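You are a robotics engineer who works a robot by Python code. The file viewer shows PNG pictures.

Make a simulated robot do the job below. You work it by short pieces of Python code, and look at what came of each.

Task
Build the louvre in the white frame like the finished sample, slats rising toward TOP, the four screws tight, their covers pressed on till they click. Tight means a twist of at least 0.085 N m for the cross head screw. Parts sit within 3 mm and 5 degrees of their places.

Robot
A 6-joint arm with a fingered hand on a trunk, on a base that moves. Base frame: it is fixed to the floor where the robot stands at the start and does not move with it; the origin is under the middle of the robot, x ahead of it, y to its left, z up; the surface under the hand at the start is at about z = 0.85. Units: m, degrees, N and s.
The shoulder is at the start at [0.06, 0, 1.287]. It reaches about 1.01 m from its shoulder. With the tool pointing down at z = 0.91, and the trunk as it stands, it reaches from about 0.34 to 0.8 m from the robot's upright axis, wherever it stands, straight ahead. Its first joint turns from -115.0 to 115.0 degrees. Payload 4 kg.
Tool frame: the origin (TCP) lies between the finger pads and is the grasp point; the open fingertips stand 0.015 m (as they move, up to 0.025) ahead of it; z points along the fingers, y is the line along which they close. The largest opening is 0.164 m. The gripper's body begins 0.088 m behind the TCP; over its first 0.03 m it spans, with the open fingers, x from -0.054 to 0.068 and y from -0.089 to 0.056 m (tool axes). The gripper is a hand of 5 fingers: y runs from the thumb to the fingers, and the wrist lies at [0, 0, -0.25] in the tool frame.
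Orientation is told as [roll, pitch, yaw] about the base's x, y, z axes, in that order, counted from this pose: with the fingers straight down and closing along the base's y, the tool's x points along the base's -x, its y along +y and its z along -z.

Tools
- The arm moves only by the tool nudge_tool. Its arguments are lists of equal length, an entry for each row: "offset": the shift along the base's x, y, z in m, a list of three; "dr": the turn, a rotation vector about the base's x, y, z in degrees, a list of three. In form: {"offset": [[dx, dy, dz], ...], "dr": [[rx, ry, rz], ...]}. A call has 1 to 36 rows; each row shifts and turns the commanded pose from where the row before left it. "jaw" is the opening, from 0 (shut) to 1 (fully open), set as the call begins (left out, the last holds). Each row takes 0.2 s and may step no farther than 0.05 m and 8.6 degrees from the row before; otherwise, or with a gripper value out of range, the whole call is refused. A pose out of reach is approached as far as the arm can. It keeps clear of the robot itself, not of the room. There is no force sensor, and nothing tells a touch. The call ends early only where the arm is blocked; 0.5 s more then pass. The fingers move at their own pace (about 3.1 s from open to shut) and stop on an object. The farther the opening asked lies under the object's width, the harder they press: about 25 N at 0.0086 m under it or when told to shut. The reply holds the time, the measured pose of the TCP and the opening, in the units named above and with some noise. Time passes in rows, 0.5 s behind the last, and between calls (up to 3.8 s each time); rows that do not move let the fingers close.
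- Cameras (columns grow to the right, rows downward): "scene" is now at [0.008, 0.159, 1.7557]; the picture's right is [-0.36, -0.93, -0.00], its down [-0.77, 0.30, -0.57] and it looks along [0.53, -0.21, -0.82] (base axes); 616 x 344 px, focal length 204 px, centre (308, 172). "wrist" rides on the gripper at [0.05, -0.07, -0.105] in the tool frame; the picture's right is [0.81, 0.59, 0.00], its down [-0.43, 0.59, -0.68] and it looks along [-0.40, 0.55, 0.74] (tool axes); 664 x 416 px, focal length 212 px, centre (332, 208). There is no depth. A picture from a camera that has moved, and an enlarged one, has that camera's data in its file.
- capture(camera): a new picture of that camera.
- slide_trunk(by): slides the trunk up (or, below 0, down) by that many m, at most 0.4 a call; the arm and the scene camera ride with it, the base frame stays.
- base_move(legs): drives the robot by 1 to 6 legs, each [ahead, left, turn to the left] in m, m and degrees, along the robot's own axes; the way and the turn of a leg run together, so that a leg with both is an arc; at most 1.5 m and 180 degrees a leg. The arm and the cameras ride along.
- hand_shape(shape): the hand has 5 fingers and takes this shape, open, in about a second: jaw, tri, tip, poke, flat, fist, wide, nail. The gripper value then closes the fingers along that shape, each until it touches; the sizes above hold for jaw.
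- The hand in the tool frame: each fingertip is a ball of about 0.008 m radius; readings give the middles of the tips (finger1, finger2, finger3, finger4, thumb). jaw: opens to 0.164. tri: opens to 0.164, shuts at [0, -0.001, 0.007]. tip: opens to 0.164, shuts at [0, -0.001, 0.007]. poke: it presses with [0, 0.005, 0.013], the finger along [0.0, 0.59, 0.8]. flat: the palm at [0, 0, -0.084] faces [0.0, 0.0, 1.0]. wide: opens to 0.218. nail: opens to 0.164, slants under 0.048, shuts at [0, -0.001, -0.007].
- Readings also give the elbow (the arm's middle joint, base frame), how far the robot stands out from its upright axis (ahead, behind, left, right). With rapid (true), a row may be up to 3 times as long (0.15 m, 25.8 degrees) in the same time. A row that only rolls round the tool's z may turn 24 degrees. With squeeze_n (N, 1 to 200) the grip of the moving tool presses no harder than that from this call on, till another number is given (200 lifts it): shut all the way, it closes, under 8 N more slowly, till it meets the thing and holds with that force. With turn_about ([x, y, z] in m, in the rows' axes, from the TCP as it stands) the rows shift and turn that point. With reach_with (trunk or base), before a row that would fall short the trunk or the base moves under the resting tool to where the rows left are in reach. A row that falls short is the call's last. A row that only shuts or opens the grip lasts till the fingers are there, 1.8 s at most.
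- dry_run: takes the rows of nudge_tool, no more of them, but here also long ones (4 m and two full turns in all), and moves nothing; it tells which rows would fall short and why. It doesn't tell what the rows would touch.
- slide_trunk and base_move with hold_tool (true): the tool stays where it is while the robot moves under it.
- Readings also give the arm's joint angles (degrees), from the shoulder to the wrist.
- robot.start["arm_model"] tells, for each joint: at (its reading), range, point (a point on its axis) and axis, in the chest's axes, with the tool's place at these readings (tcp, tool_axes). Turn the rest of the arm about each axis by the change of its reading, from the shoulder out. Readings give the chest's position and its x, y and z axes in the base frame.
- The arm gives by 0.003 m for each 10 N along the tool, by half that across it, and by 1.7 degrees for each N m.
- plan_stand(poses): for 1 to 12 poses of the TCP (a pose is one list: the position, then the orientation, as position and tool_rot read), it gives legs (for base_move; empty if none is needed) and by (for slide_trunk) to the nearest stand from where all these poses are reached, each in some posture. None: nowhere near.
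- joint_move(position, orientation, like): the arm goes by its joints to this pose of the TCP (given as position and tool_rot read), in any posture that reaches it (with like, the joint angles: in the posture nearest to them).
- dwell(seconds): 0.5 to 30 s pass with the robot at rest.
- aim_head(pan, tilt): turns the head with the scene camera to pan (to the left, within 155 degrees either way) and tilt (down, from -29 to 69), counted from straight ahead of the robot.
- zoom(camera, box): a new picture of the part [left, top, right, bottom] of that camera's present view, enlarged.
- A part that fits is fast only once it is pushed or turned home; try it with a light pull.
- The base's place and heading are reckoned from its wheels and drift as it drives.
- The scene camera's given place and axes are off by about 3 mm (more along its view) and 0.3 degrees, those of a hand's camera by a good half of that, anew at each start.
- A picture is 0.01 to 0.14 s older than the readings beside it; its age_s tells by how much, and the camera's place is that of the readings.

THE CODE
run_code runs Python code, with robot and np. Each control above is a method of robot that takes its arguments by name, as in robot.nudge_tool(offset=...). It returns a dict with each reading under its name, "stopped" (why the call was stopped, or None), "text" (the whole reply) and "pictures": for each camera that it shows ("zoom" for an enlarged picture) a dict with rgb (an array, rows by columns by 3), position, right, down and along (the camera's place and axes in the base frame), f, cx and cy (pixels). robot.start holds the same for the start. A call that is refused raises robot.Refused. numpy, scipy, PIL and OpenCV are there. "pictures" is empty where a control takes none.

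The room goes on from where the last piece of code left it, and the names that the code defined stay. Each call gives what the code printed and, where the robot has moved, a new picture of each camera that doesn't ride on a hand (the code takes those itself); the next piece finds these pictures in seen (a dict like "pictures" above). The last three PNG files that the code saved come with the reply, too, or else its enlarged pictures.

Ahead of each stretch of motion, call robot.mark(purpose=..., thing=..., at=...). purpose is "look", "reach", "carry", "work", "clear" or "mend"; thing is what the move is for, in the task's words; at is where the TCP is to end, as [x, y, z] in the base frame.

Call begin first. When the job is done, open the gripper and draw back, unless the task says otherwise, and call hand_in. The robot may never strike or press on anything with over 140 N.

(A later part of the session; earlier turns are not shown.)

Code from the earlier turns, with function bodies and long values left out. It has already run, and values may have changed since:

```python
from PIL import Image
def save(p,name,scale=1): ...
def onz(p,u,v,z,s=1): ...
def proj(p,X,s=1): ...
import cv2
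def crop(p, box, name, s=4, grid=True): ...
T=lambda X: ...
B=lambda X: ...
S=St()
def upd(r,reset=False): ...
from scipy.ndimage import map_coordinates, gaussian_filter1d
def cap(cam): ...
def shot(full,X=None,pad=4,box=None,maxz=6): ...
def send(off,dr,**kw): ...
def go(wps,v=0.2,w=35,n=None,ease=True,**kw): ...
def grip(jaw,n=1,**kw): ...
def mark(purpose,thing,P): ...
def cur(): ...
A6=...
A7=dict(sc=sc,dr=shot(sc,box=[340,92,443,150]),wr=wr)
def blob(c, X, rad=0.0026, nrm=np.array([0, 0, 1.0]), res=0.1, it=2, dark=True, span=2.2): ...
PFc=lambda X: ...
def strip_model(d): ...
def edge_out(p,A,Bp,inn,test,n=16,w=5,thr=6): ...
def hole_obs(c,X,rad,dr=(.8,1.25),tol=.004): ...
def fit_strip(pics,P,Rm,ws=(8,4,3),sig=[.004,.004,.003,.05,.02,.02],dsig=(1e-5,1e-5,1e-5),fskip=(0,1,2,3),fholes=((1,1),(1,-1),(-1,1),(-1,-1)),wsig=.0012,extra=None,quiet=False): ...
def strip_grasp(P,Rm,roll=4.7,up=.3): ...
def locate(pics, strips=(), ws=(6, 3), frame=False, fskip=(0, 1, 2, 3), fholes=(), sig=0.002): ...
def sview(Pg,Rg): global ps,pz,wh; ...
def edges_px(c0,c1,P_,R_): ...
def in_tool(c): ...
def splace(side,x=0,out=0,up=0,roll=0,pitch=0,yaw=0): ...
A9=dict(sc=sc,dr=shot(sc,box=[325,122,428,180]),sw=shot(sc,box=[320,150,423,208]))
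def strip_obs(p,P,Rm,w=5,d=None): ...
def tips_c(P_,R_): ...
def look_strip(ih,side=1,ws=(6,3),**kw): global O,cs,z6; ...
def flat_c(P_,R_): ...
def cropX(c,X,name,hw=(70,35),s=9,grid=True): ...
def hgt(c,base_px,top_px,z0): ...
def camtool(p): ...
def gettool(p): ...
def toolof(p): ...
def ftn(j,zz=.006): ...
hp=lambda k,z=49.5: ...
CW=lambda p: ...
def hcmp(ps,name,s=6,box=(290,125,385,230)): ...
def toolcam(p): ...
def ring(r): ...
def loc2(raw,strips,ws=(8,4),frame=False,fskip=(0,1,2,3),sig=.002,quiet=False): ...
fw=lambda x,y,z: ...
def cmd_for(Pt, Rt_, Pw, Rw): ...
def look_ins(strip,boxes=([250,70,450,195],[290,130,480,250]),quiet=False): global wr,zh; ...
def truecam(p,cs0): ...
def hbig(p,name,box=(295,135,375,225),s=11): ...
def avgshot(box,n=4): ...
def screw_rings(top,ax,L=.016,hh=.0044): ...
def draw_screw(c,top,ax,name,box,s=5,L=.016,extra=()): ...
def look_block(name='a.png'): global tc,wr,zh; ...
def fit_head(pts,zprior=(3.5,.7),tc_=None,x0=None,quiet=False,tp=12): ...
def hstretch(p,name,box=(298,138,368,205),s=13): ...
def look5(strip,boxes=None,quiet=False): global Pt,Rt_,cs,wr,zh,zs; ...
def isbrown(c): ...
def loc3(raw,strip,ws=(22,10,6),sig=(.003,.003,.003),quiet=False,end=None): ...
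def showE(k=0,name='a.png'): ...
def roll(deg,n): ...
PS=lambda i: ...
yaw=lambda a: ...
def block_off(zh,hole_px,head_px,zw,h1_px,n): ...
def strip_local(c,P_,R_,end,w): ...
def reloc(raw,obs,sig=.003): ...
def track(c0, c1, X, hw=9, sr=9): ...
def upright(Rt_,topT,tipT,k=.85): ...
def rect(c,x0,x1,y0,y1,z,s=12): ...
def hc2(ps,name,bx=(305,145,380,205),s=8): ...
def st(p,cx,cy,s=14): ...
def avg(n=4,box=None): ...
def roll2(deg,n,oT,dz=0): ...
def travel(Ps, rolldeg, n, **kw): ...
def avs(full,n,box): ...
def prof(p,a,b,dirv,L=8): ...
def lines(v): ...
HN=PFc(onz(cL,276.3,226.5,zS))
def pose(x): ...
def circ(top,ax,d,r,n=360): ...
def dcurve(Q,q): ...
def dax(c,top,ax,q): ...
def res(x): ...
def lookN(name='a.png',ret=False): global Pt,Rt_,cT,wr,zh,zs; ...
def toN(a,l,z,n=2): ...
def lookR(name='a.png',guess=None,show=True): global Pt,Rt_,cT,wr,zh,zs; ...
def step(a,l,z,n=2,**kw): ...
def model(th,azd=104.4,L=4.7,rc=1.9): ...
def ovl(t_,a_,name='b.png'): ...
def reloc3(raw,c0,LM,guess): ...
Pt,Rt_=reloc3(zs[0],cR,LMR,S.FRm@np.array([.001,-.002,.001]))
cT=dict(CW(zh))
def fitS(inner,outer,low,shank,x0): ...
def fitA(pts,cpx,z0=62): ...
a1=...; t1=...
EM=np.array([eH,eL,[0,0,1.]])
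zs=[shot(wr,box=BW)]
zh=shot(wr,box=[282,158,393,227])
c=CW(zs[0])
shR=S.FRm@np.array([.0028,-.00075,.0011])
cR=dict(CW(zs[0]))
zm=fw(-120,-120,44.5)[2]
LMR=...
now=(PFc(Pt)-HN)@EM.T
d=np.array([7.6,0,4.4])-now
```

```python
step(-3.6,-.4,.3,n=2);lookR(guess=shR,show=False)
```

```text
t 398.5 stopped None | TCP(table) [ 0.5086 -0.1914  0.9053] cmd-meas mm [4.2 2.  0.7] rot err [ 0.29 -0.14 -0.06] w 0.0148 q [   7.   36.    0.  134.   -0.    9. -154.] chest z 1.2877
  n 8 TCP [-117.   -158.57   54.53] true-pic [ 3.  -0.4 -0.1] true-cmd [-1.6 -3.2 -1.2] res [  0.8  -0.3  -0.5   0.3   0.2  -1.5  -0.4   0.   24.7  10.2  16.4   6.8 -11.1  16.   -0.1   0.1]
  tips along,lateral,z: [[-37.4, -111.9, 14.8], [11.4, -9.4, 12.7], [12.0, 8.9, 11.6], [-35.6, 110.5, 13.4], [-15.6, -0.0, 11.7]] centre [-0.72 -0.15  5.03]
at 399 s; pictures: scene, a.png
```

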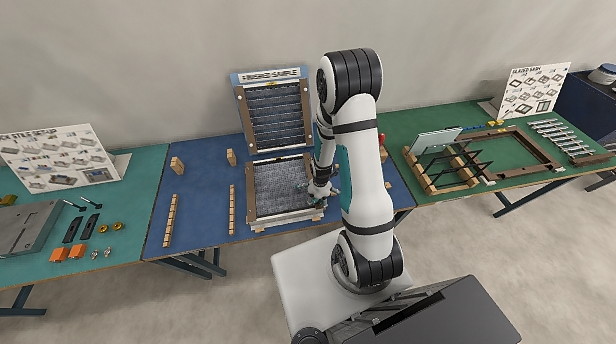

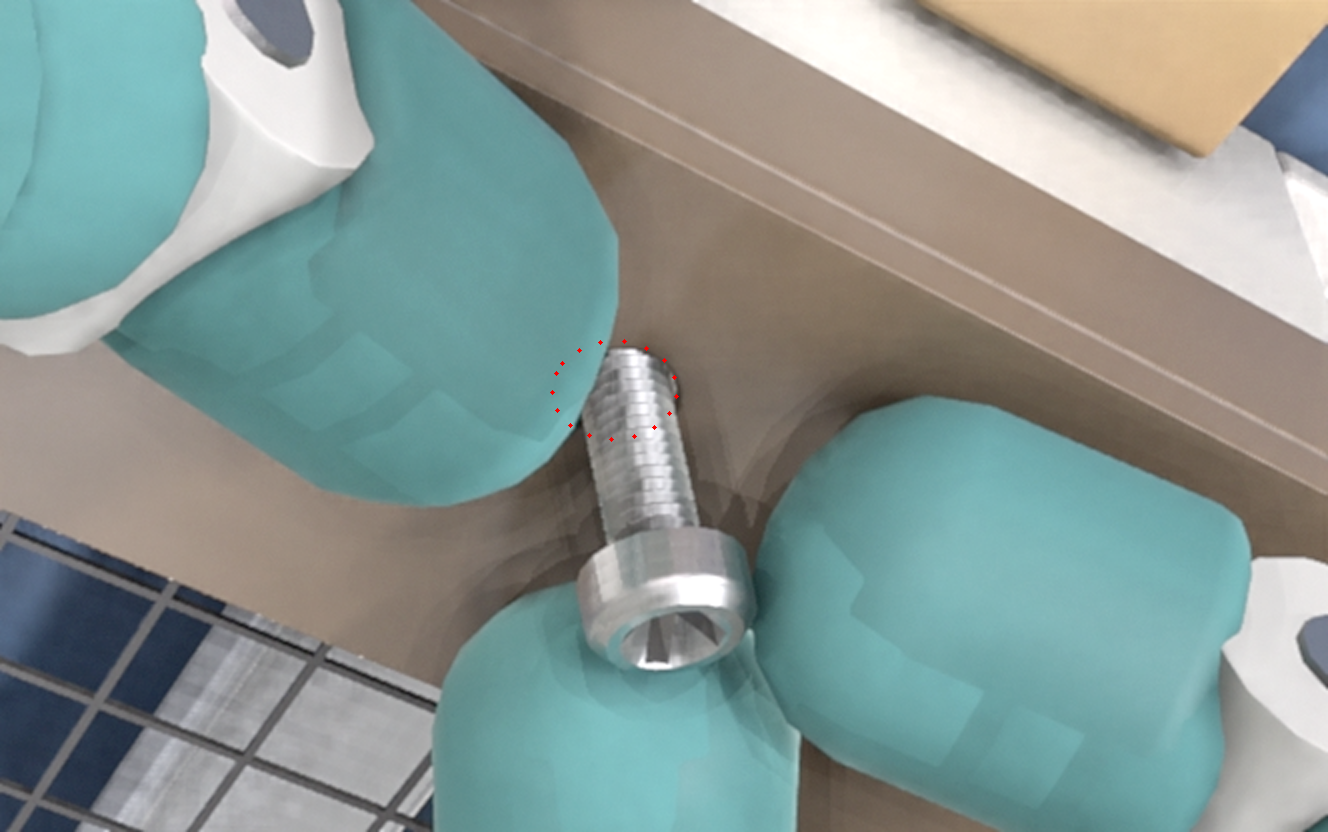

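```python
t1,a1=fitA(([(680,610),(715,615),(728,632),(710,655),(665,668),(632,660),(620,645),(640,620)],[(680,601),(722,608),(741,630),(718,660),(665,672),(620,664),(607,645),(630,613)],[(730,535),(690,528),(640,533),(597,552),(580,572)],[(679,400),(698,520),(586,430),(605,540)]),(674,638),66)
```

```text
top [ 6.14  0.69 14.03] az,el [147.7  72.5] tip [ 0.12 -0.21 -5.23] at strip [1.75 0.03 0.  ] rms 1.28
at 399 s; pictures: b.png
```

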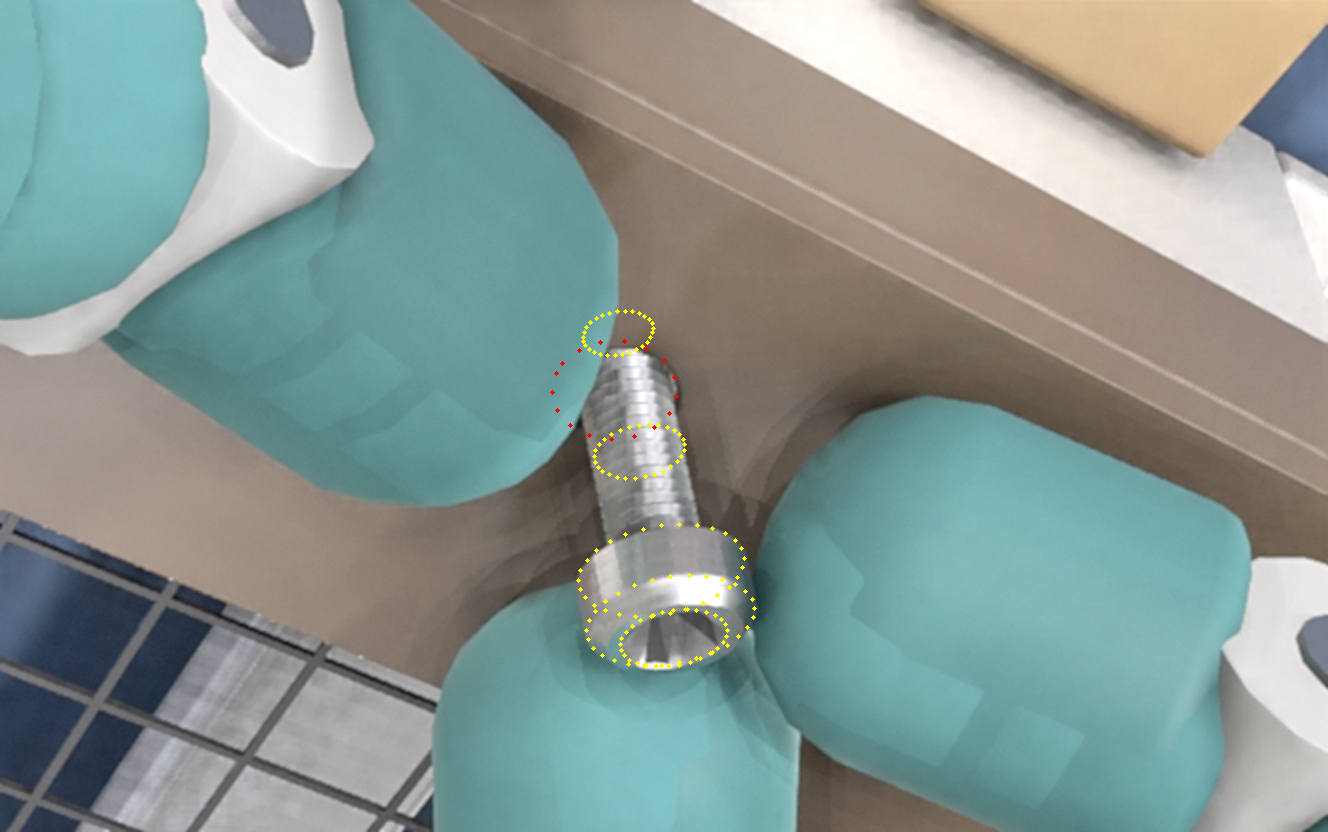

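```python
step(-3.0,0,0,n=2);lookR(guess=shR,show=False)
```

```text
t 399.2 stopped None | TCP(table) [ 0.5112 -0.193   0.9058] cmd-meas mm [4.4 2.4 0.2] rot err [ 0.29 -0.14 -0.06] w 0.0148 q [   8.   36.    0.  134.   -0.   10. -154.] chest z 1.2877
  n 7 TCP [-114.46 -160.18   54.93] true-pic [2.5 0.3 0. ] true-cmd [-1.8 -3.6 -0.8] res [ 0.5 -0.3 -0.1  0.2  0.1 -1.7 -0.9 -0.  22.2  9.4 19.   8.4 -0.1  0.4]
  tips along,lateral,z: [[-40.2, -112.4, 15.3], [8.4, -9.9, 13.1], [9.1, 8.4, 12.0], [-38.8, 110.0, 13.7], [-18.6, -0.5, 12.1]] centre [-3.7  -0.6   5.43]
at 399 s; pictures: scene, a.png
```

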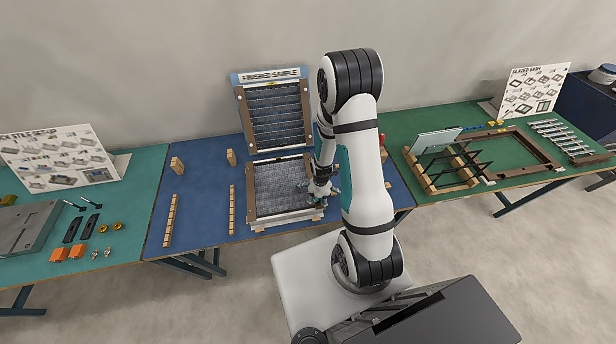

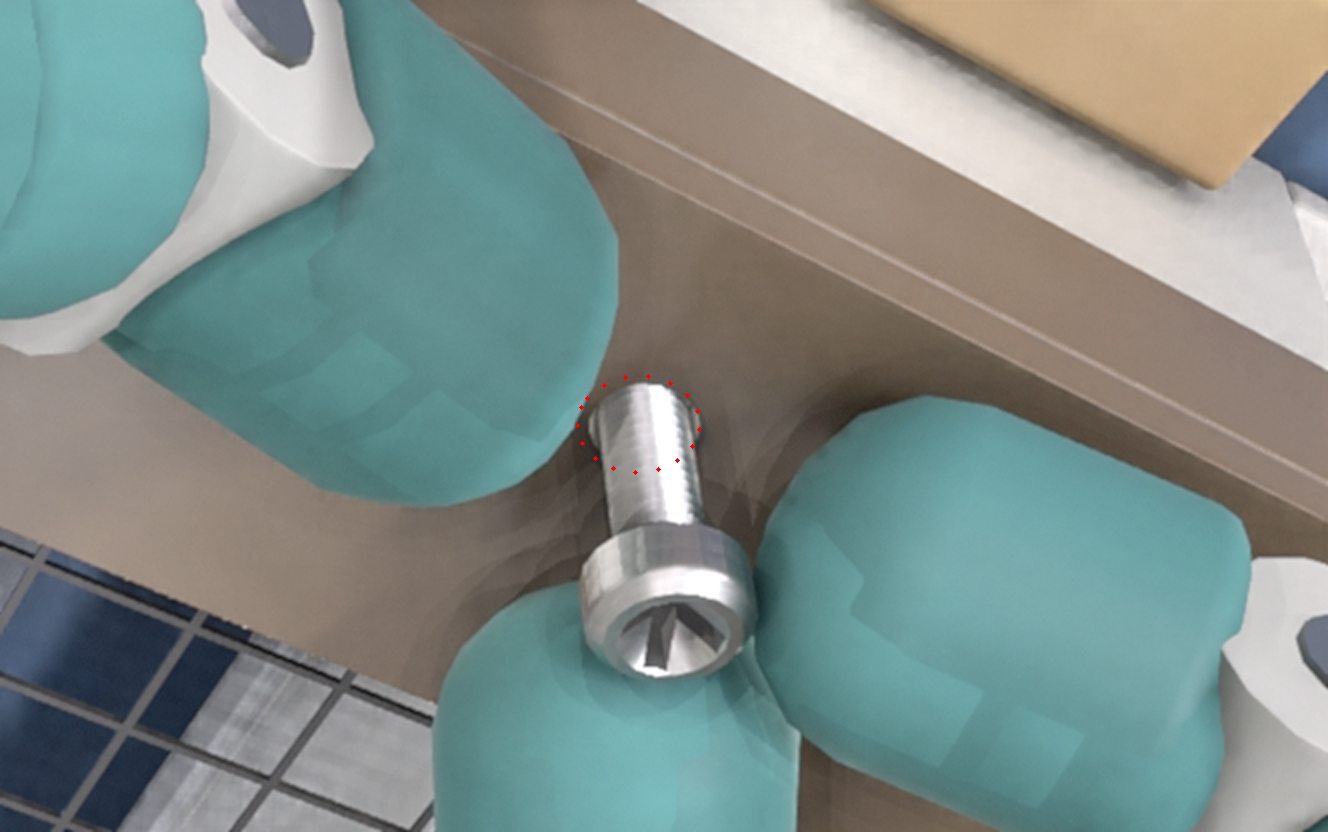

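```python
t1,a1=fitA(([(675,601),(712,610),(729,634),(712,660),(668,673),(632,662),(620,638),(638,611)],[(675,592),(720,603),(742,632),(720,666),(668,681),(622,667),(606,638),(628,603)],[(738,543),(700,525),(655,522),(610,538),(586,560)],[(695,440),(703,515),(602,455),(610,530)]),(674,637),66)
crop(zh,(280,175,400,350),'c.png',6)
```

```text
top [ 2.78  0.05 14.78] az,el [-204.9   82.4] tip [ 0.12  0.   -5.24] at strip [0.81 0.02 0.  ] rms 1.0
at 399 s; pictures: b.png, c.png
```

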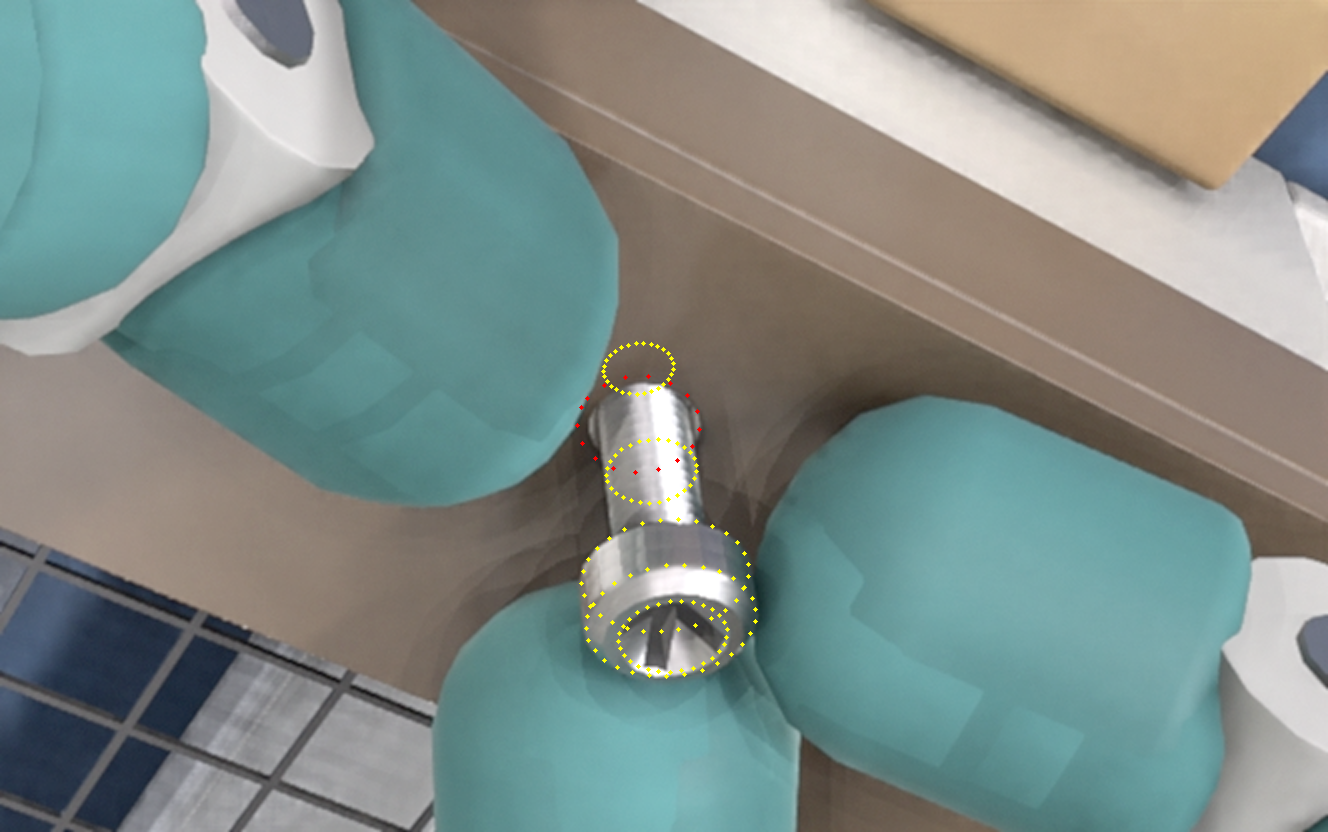

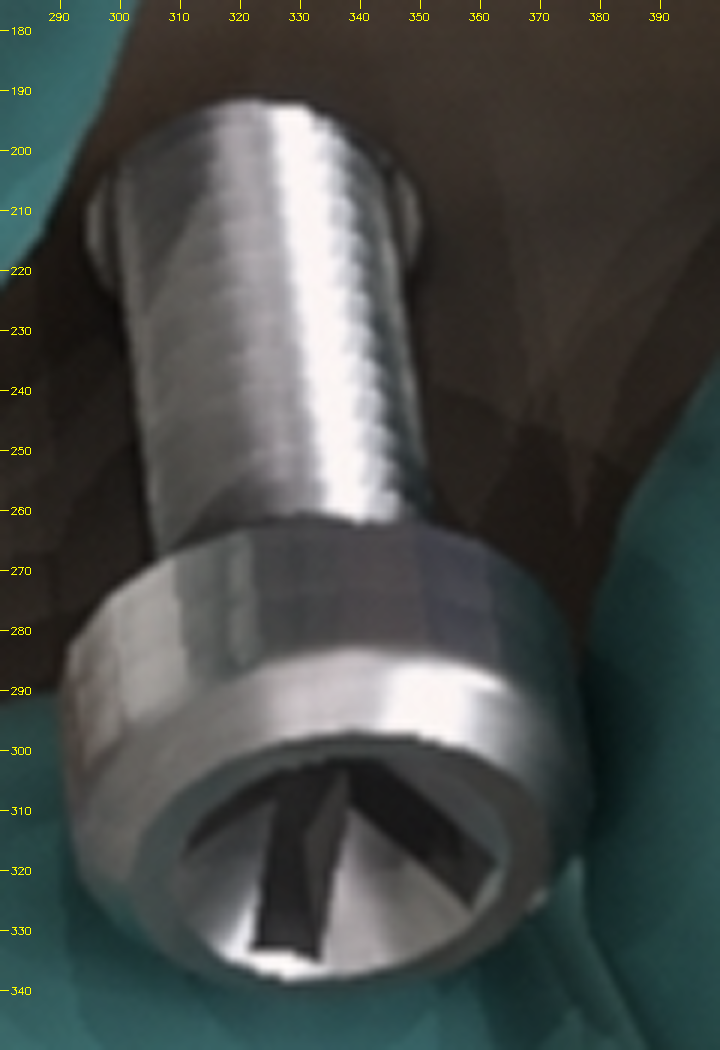

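```python
step(-1.7,0,-1.6,n=2);lookR(guess=shR,show=False)
X=fw(-118.6,-158.3,62.4);ovl(X,S.FRm[:,2],'b.png')
```

```text
t 400.0 stopped None | TCP(table) [ 0.5135 -0.1934  0.904 ] cmd-meas mm [3.6 2.1 0.4] rot err [ 0.29 -0.14 -0.06] w 0.0148 q [   8.   37.    0.  134.   -0.   10. -154.] chest z 1.2877
  n 6 TCP [-112.82 -160.33   53.1 ] true-pic [ 2.6  0.1 -0.8] true-cmd [-1.7 -3.1 -1.1] res [ 0.4 -0.   0.3 -1.6 -1.2  0.2 24.3 10.4 21.9  9.7 -0.1  0.1]
  tips along,lateral,z: [[-41.8, -111.9, 13.5], [6.8, -9.3, 11.3], [7.5, 8.9, 10.2], [-40.2, 110.5, 11.8], [-20.2, 0.1, 10.3]] centre [-5.26 -0.07  3.6 ]
at 400 s; pictures: scene, a.png, b.png
```

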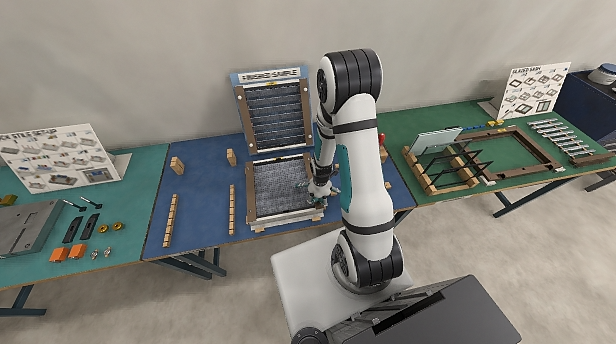

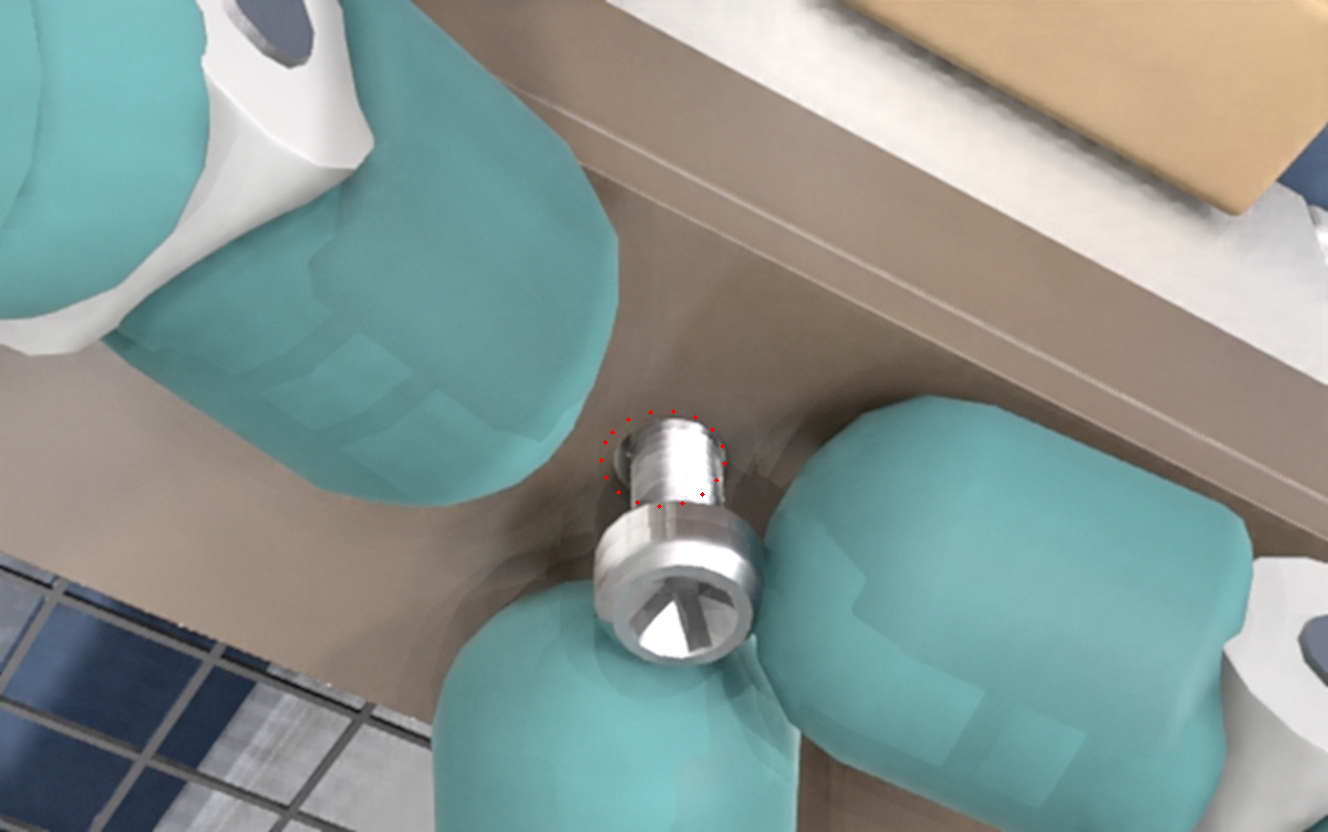

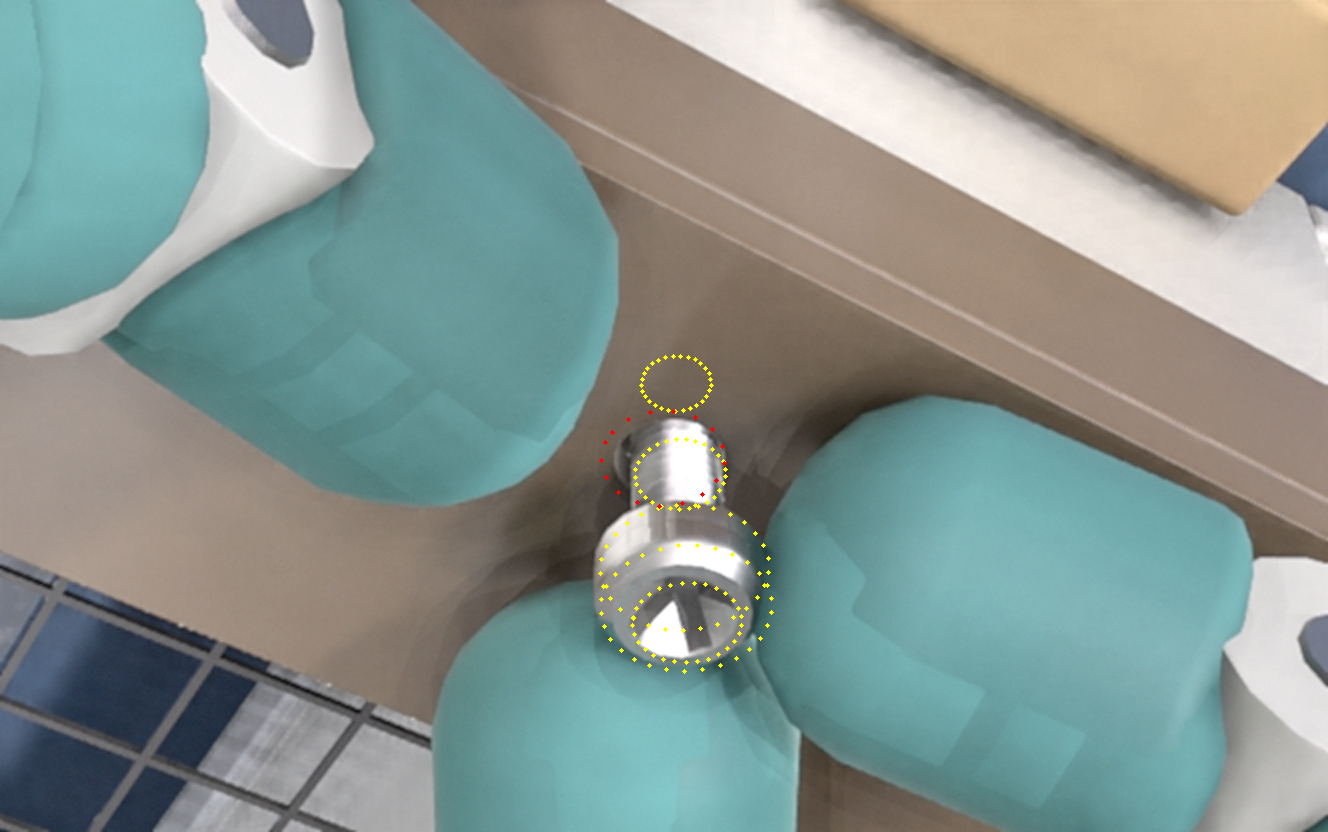

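```python
Xn=onz(cT,683/2,619/2,fw(0,0,62.4)[2]);print(PFc(Xn));SN=(PFc(Xn)-HN)@EM.T;print(SN)
mark('mend','screw',T(S.cP+S.FRm@(np.array([6.2,0,.6])@EM)/1000))
toN(SN[0]+.2,SN[1],4.3,n=2);lookR(guess=shR,show=False)
```

```text
[-118.25 -158.46   62.4 ]
[ 0.4656 -0.5551 12.9   ]
  move [ 5.92 -0.48  0.7 ]
t 400.8 stopped None | TCP(table) [ 0.5081 -0.1919  0.9053] cmd-meas mm [ 3.4  2.6 -0.2] rot err [ 0.29 -0.14 -0.06] w 0.0148 q [   7.   36.    0.  135.   -0.    9. -154.] chest z 1.2877
  n 9 TCP [-117.86 -158.5    53.65] true-pic [ 3.2  0.4 -0.6] true-cmd [-1.2 -3.2 -1.2] res [29.7 11.7  0.6 -0.1 -0.1  0.3  0.6 -1.4 -0.4 -0.  23.9  9.9 18.8  7.6 -0.9  0.5 -0.3 -0.6]
  tips along,lateral,z: [[-36.5, -112.2, 14.1], [12.2, -9.7, 11.8], [12.9, 8.6, 10.8], [-34.8, 110.2, 12.4], [-14.8, -0.3, 10.8]] centre [ 0.09 -0.43  4.15]
at 401 s; pictures: scene, a.png
```

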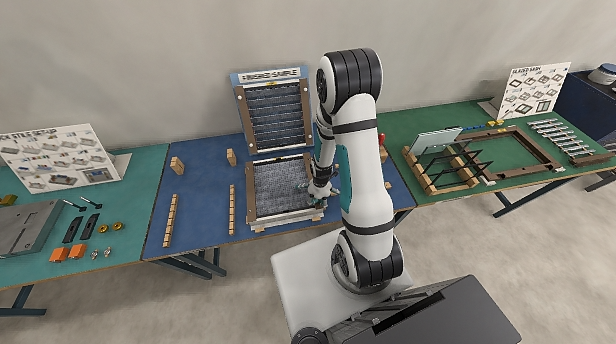

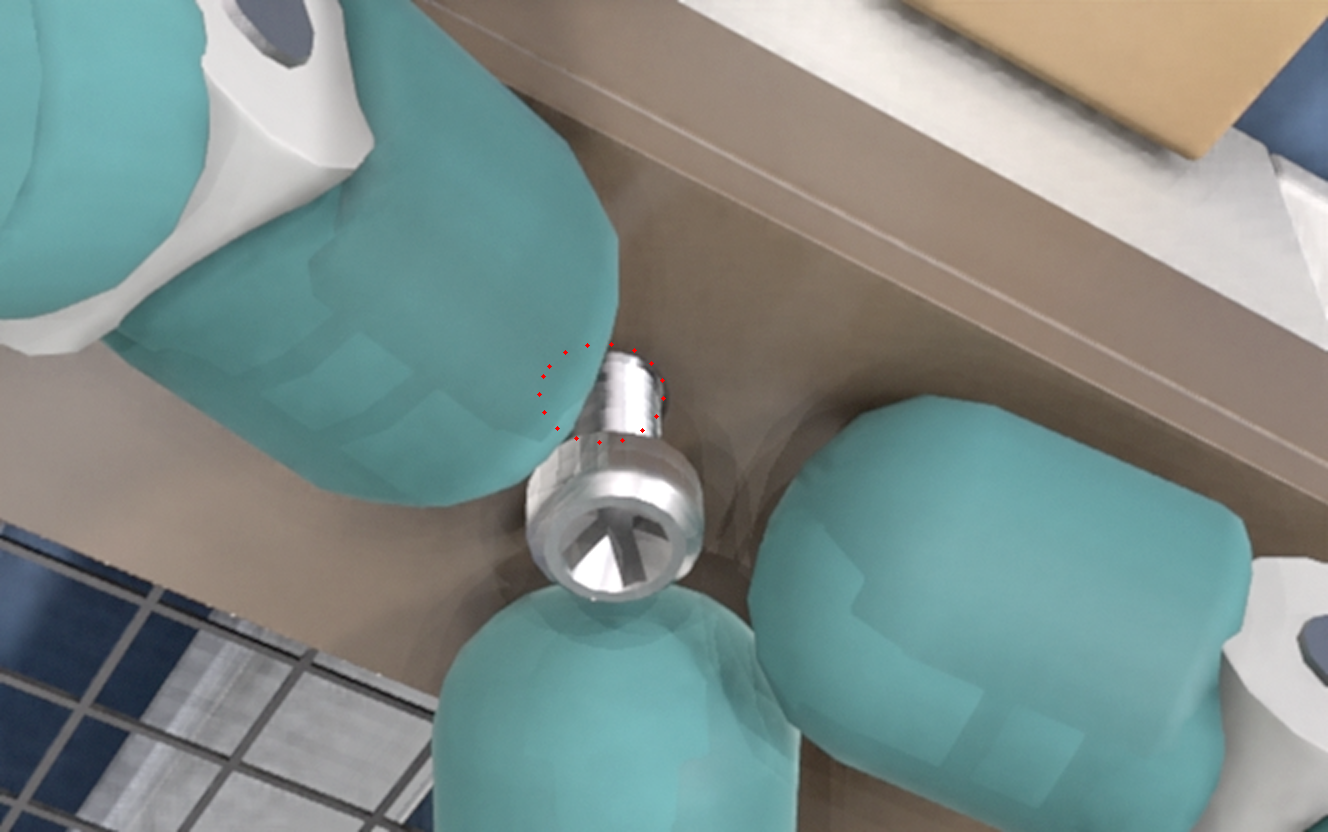

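```python
mark('work','screw',cur()[0])
grip(0,1,squeeze_n=2)
wr=cap('wrist');za=shot(wr,box=[282,158,393,227]);print(S.r['fingertips'])
roll2(180,9,[0,0],.0005)
wr=cap('wrist');zb=shot(wr,box=[282,158,393,227]);print(S.r['fingertips'])
hc2([za,zb],'h.png',bx=(250,200,370,330),s=5)
```

```text
t 401.8 stopped None | TCP(table) [ 0.5081 -0.192   0.9055] cmd-meas mm [ 3.4  2.7 -0.4] rot err [ 0.29 -0.14 -0.06] w 0.0041 q [   7.   36.    0.  135.   -0.    9. -154.] chest z 1.2877
[[0.1087, -0.0362, -0.0082], [0.0072, 0.0097, -0.0074], [-0.0059, 0.0087, -0.0066], [-0.1097, -0.0358, -0.0067], [-0.0006, -0.0108, -0.0068]]
t 404.1 stopped None | TCP(table) [ 0.5079 -0.1932  0.903 ] cmd-meas mm [3.6 3.9 1.6] rot err [-0.15 -0.16 -0.06] w 0.0046 q [  8.  36.   0. 135.   3.   9.  23.] chest z 1.2877
[[0.1088, -0.0364, -0.0073], [0.0072, 0.0097, -0.0074], [-0.0079, 0.0089, -0.0071], [-0.1086, -0.0355, -0.007], [-0.0003, -0.0098, -0.0073]]
at 404 s; pictures: scene, t.png
```

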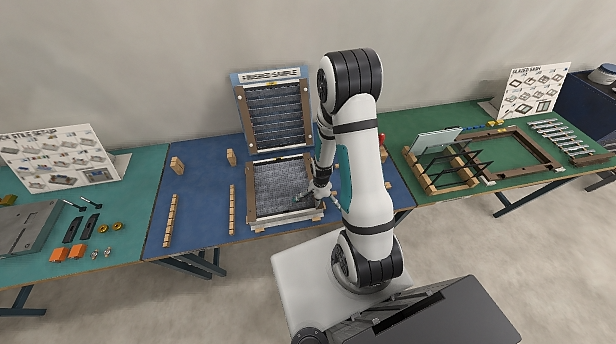

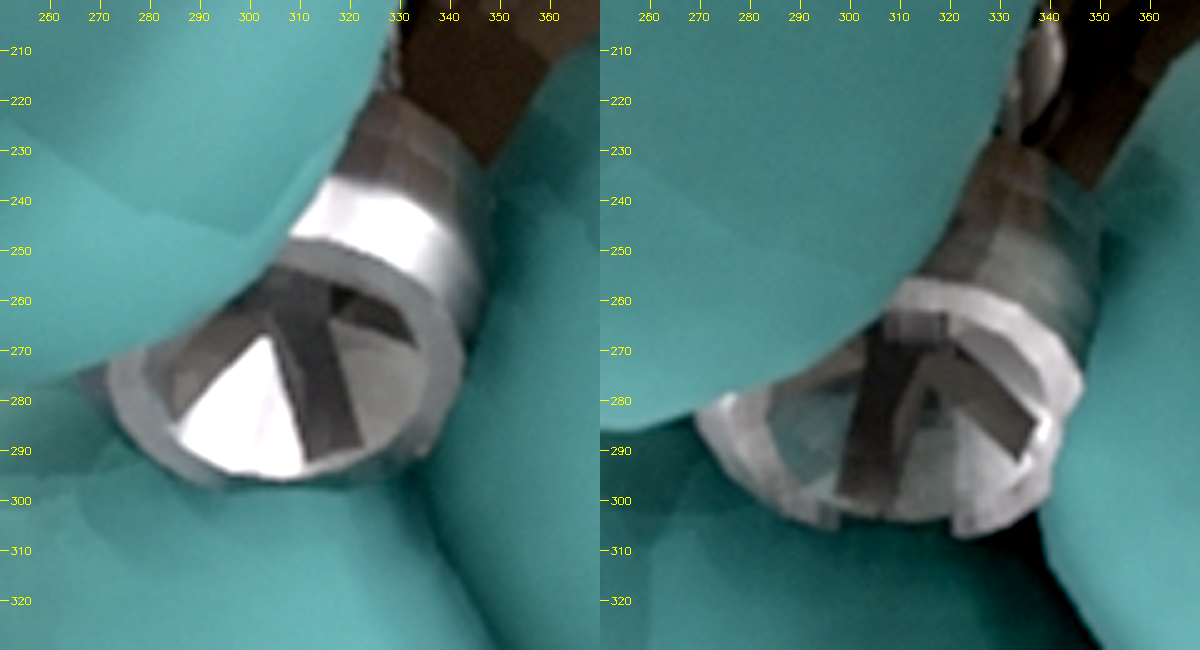

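```python
P0,R0_=cur()
go([(P0+[0,0,.005],R0_)],n=2)
wr=cap('wrist');zc=shot(wr,box=[282,158,393,227]);print(S.r['fingertips'])
hc2([zb,zc],'h.png',bx=(250,170,370,330),s=5)
```

```text
t 404.8 stopped None | TCP(table) [ 0.5073 -0.1912  0.909 ] cmd-meas mm [4.3 1.9 0.6] rot err [-0.15 -0.16 -0.26] w 0.0043 q [  8.  36.   0. 135.   3.  10.  23.] chest z 1.2878
[[0.1088, -0.0364, -0.0073], [0.0053, 0.0087, -0.0074], [-0.0071, 0.0085, -0.009], [-0.1086, -0.0355, -0.007], [-0.0003, -0.0098, -0.0073]]
at 405 s; pictures: scene, t.png
```

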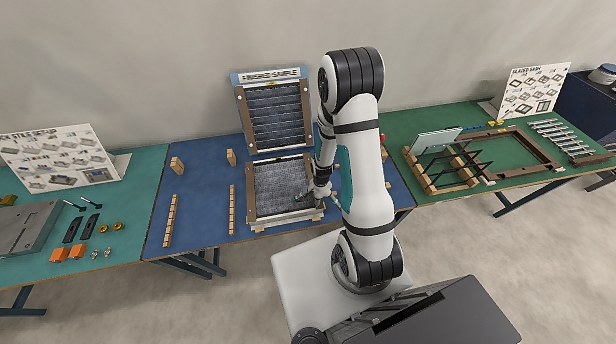

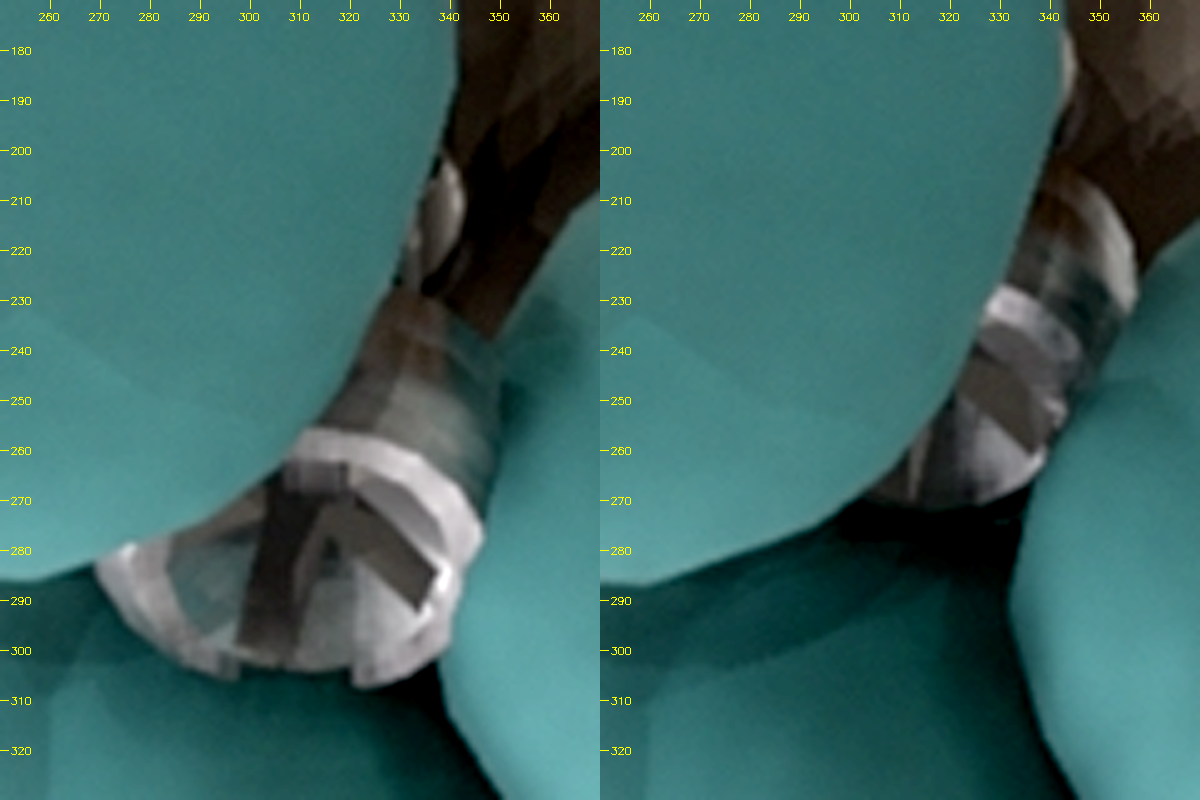

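```python
for n,A in(('A6',A6),('A7',A7),('A9',A9)):
    print(n,type(A),list(A.keys()) if isinstance(A,dict) else len(A))
Image.fromarray(cv2.resize(A7['dr']['rgb'],None,fx=2,fy=2,interpolation=cv2.INTER_CUBIC)).save('a.png')
Image.fromarray(cv2.resize(A9['dr']['rgb'],None,fx=2,fy=2,interpolation=cv2.INTER_CUBIC)).save('b.png')
Image.fromarray(cv2.resize(A9['sw']['rgb'],None,fx=2,fy=2,interpolation=cv2.INTER_CUBIC)).save('c.png')
for p in (A7['dr'],A9['dr'],A9['sw']): print(p['cam'],T(np.array(p['position'])),p['f'])
```

```text
A6 <class 'dict'> ['sc', 'smp', 'smp2', 'smp3', 'st', 'dr', 'sw', 'fr']
A7 <class 'dict'> ['sc', 'dr', 'wr']
A9 <class 'dict'> ['sc', 'dr', 'sw']
scene [-0.0714  0.1218  1.7556] 1207.7
scene [ 0.0888 -0.0556  1.7553] 1207.7
scene [ 0.0888 -0.0556  1.7553] 1207.7
at 405 s; pictures: a.png, b.png, c.png
```

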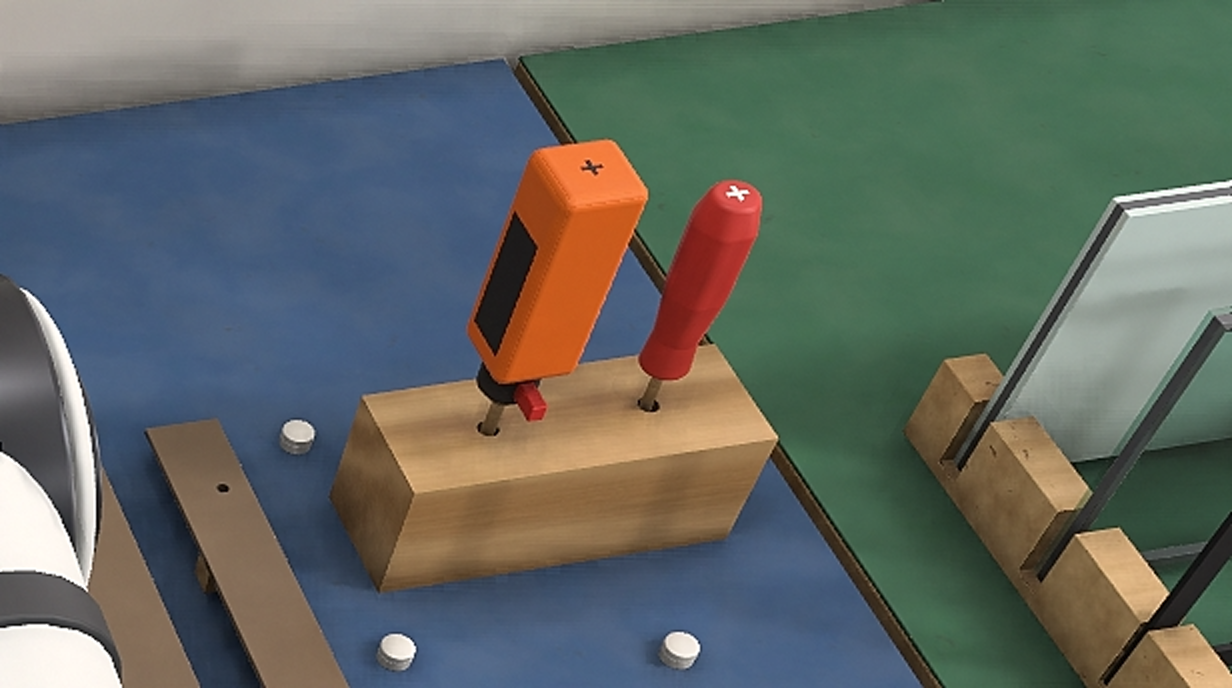

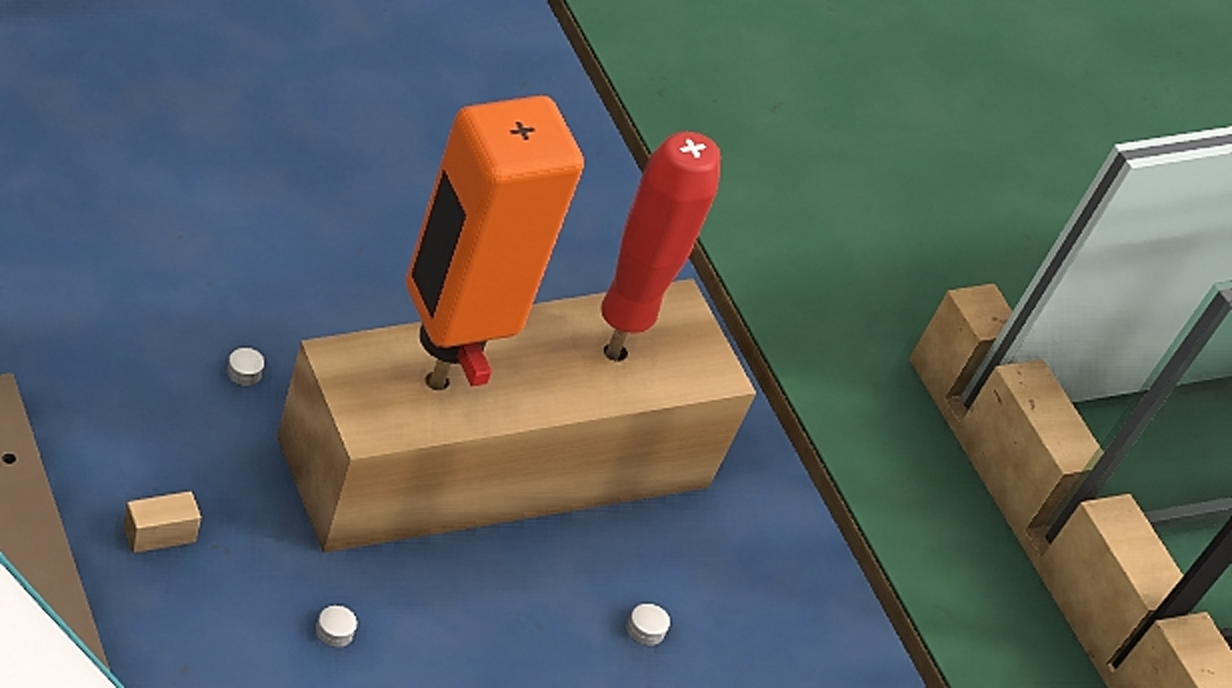

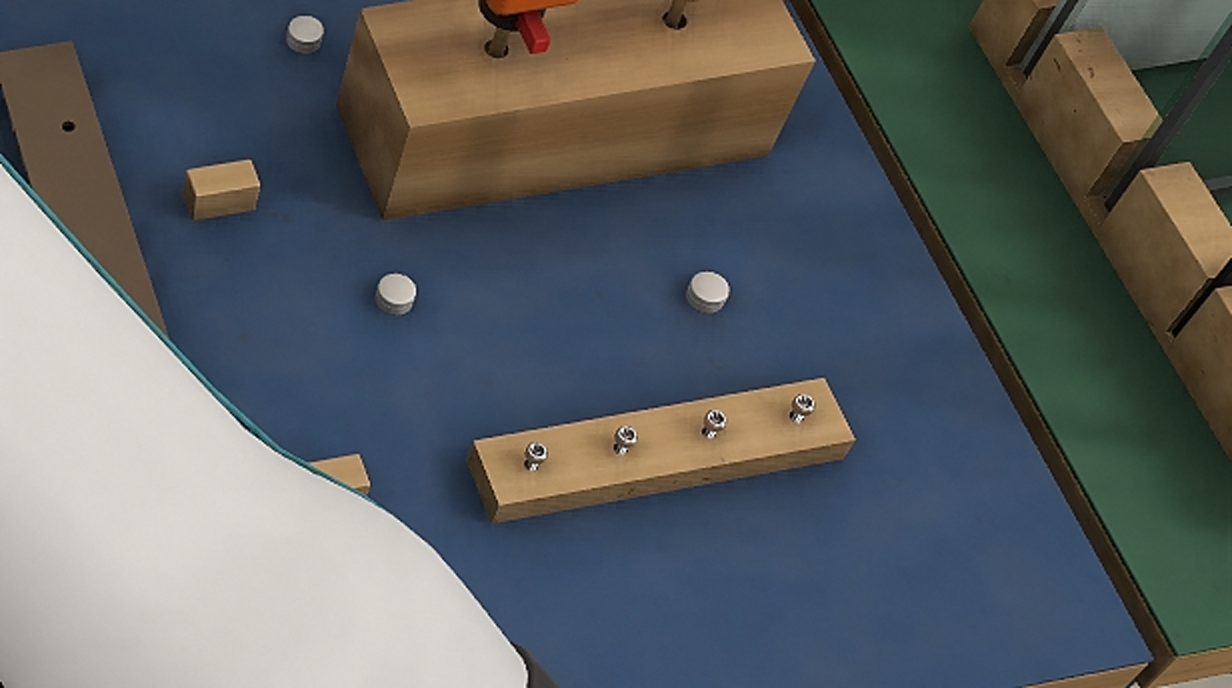

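```python
P0,R0_=cur()
mark('clear','screw',P0+[0,0,.045])
send(B(np.array([[0,0,0],[0,0,.008],[0,0,.017],[0,0,.02]])),np.zeros((4,3)),jaw=.16)
wr=cap('wrist');z=shot(wr,box=[275,110,390,182]);save(z,'z.png')
r=robot.hand_shape(shape='jaw');upd(r)
HD=np.array([.7157,-.469,1.112]);RD=yaw(-90)
mark('reach','power driver',HD*[1,1,0]+[0,0,.995])
P0,R0_=cur()
go([(P0+[.02,-.03,.11],yaw(-42)),(np.array([.63,-.36,1.125]),yaw(-72)),(HD,RD)],v=.22,jaw=.5,squeeze_n=25)
wr=cap('wrist');save(wr,'w.png');zD=shot(wr,box=[230,60,440,192]);Image.fromarray(cv2.resize(zD['rgb'],None,fx=2,fy=2,interpolation=cv2.INTER_CUBIC)).save('a.png')
```

```text
t 407.1 stopped None | TCP(table) [ 0.5058 -0.1903  0.9538] cmd-meas mm [5.7 1.  0.8] rot err [-0.15 -0.16 -0.26] w 0.0256 q [  7.  27.   0. 137.   2.  16.  24.] chest z 1.2877
t 411.8 stopped None | TCP(table) [ 0.7129 -0.4734  1.1116] cmd-meas mm [2.8 4.4 0.4] rot err [-0.4   0.1  -0.25] w 0.0812 q [36. 37.  0. 86.  0. 58. 63.] chest z 1.2879
at 412 s; pictures: scene, z.png, w.png, a.png
```

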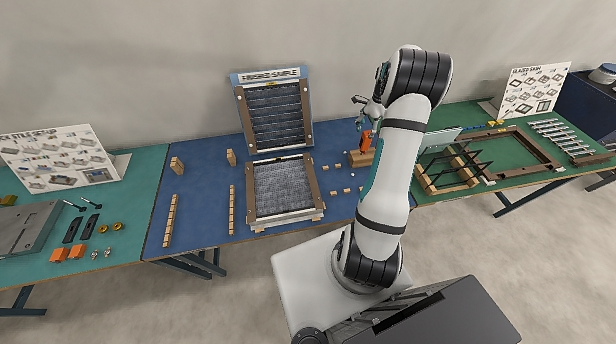

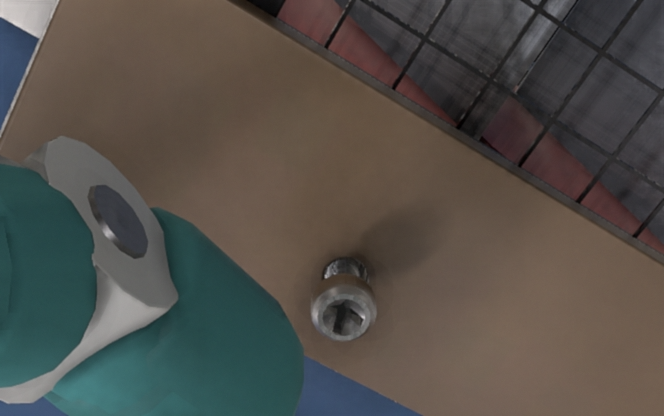

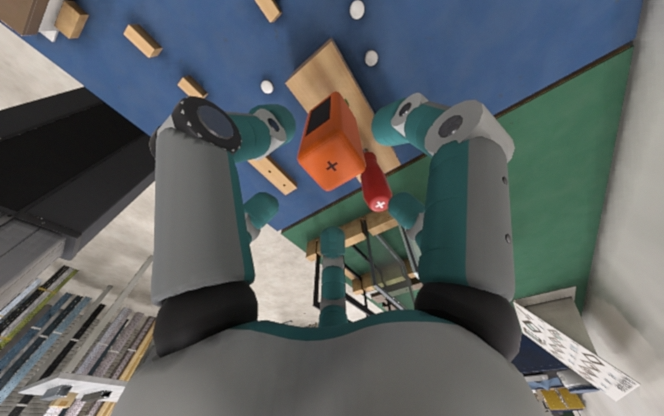

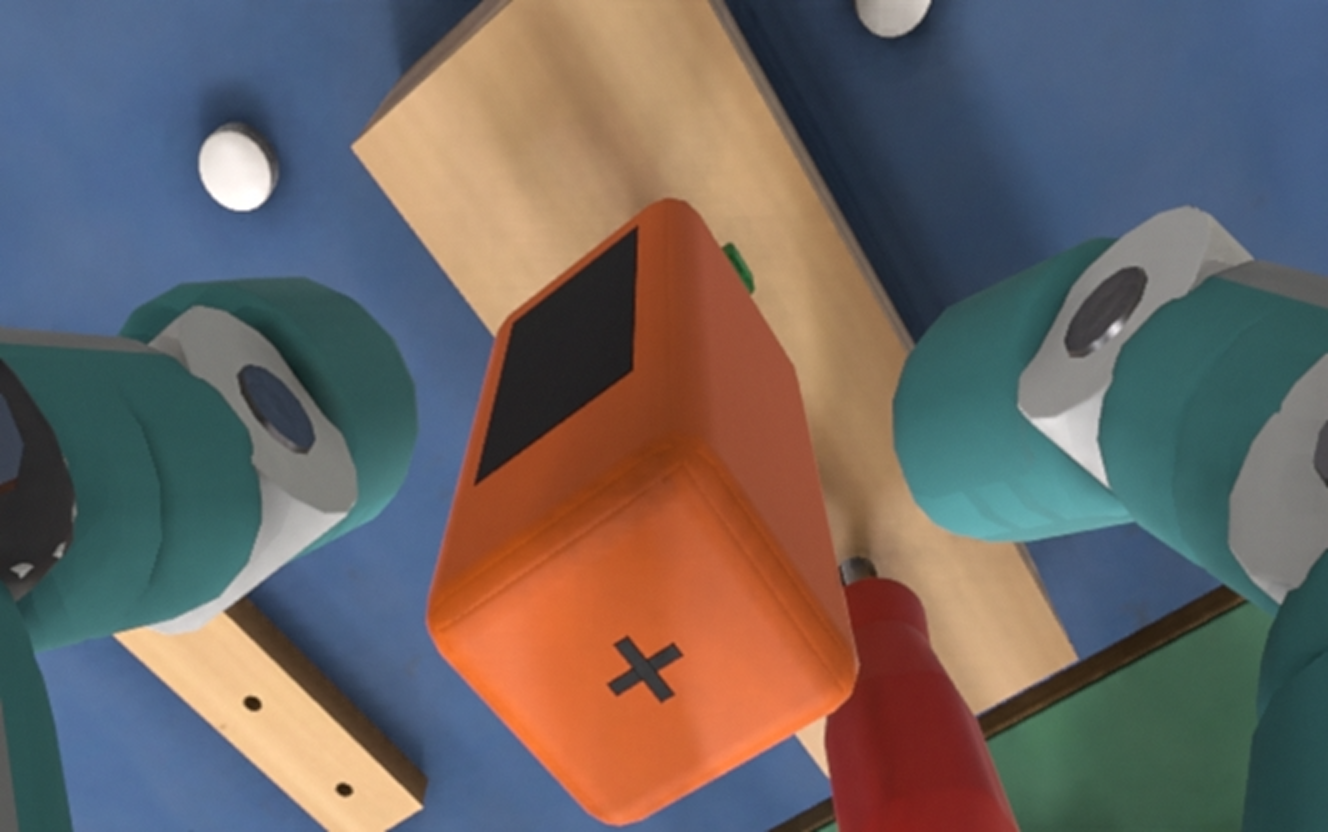

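```python
c=CW(zD);P_,R_=toolof(zD);print('TCP pic',T(P_),'cmd',T(S.cP))
for z in (1.074,1.0755,1.077): print(z,T(onz(c,322.5,334.5,z)).round(4))
for q in ((352,147),(1078,657),(857,570)): print('block',T(onz(c,q[0]/2,q[1]/2,.921)).round(4))
def rectT(c,u0,u1,v0,v1,z,s):
    U,V=np.meshgrid(np.arange(u1,u0,-1/s/1000),np.arange(v1,v0,-1/s/1000),indexing='ij');G=B(np.stack([U,V,0*U+z],-1).reshape(-1,3)).reshape(*U.shape,3)
    q=proj(c,G);return np.stack([map_coordinates(c['rgb'][...,k].astype(np.float32),[q[...,1]-.5,q[...,0]-.5],order=1) for k in range(3)],-1).astype(np.uint8)
Image.fromarray(rectT(c,.68,.745,-.505,-.44,1.0755,12)).save('b.png')
wD=wr;cw=CW(wr)
for q in ((357,10),(371.5,58.5),(267,87)): print('cover',T(onz(cw,*q,.858)).round(4))
sc=cap('scene');zS_=shot(sc,X=B(np.array([[.71,-.47,1.09],[.71,-.47,.9]])));Image.fromarray(cv2.resize(zS_['rgb'],None,fx=2,fy=2,interpolation=cv2.INTER_CUBIC)).save('c.png')
```

```text
TCP pic [ 0.7127 -0.4738  1.1107] cmd [ 0.7157 -0.469   1.112 ]
1.074 [ 0.7114 -0.4746  1.074 ]
1.0755 [ 0.7119 -0.4739  1.0755]
1.077 [ 0.7124 -0.4731  1.077 ]
block [ 0.6794 -0.4215  0.921 ]
block [ 0.7482 -0.61    0.921 ]
block [ 0.7149 -0.5569  0.921 ]
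cover [ 0.7898 -0.4187  0.858 ]
cover [ 0.7805 -0.4728  0.858 ]
cover [ 0.6359 -0.4122  0.858 ]
at 412 s; pictures: b.png, c.png
```

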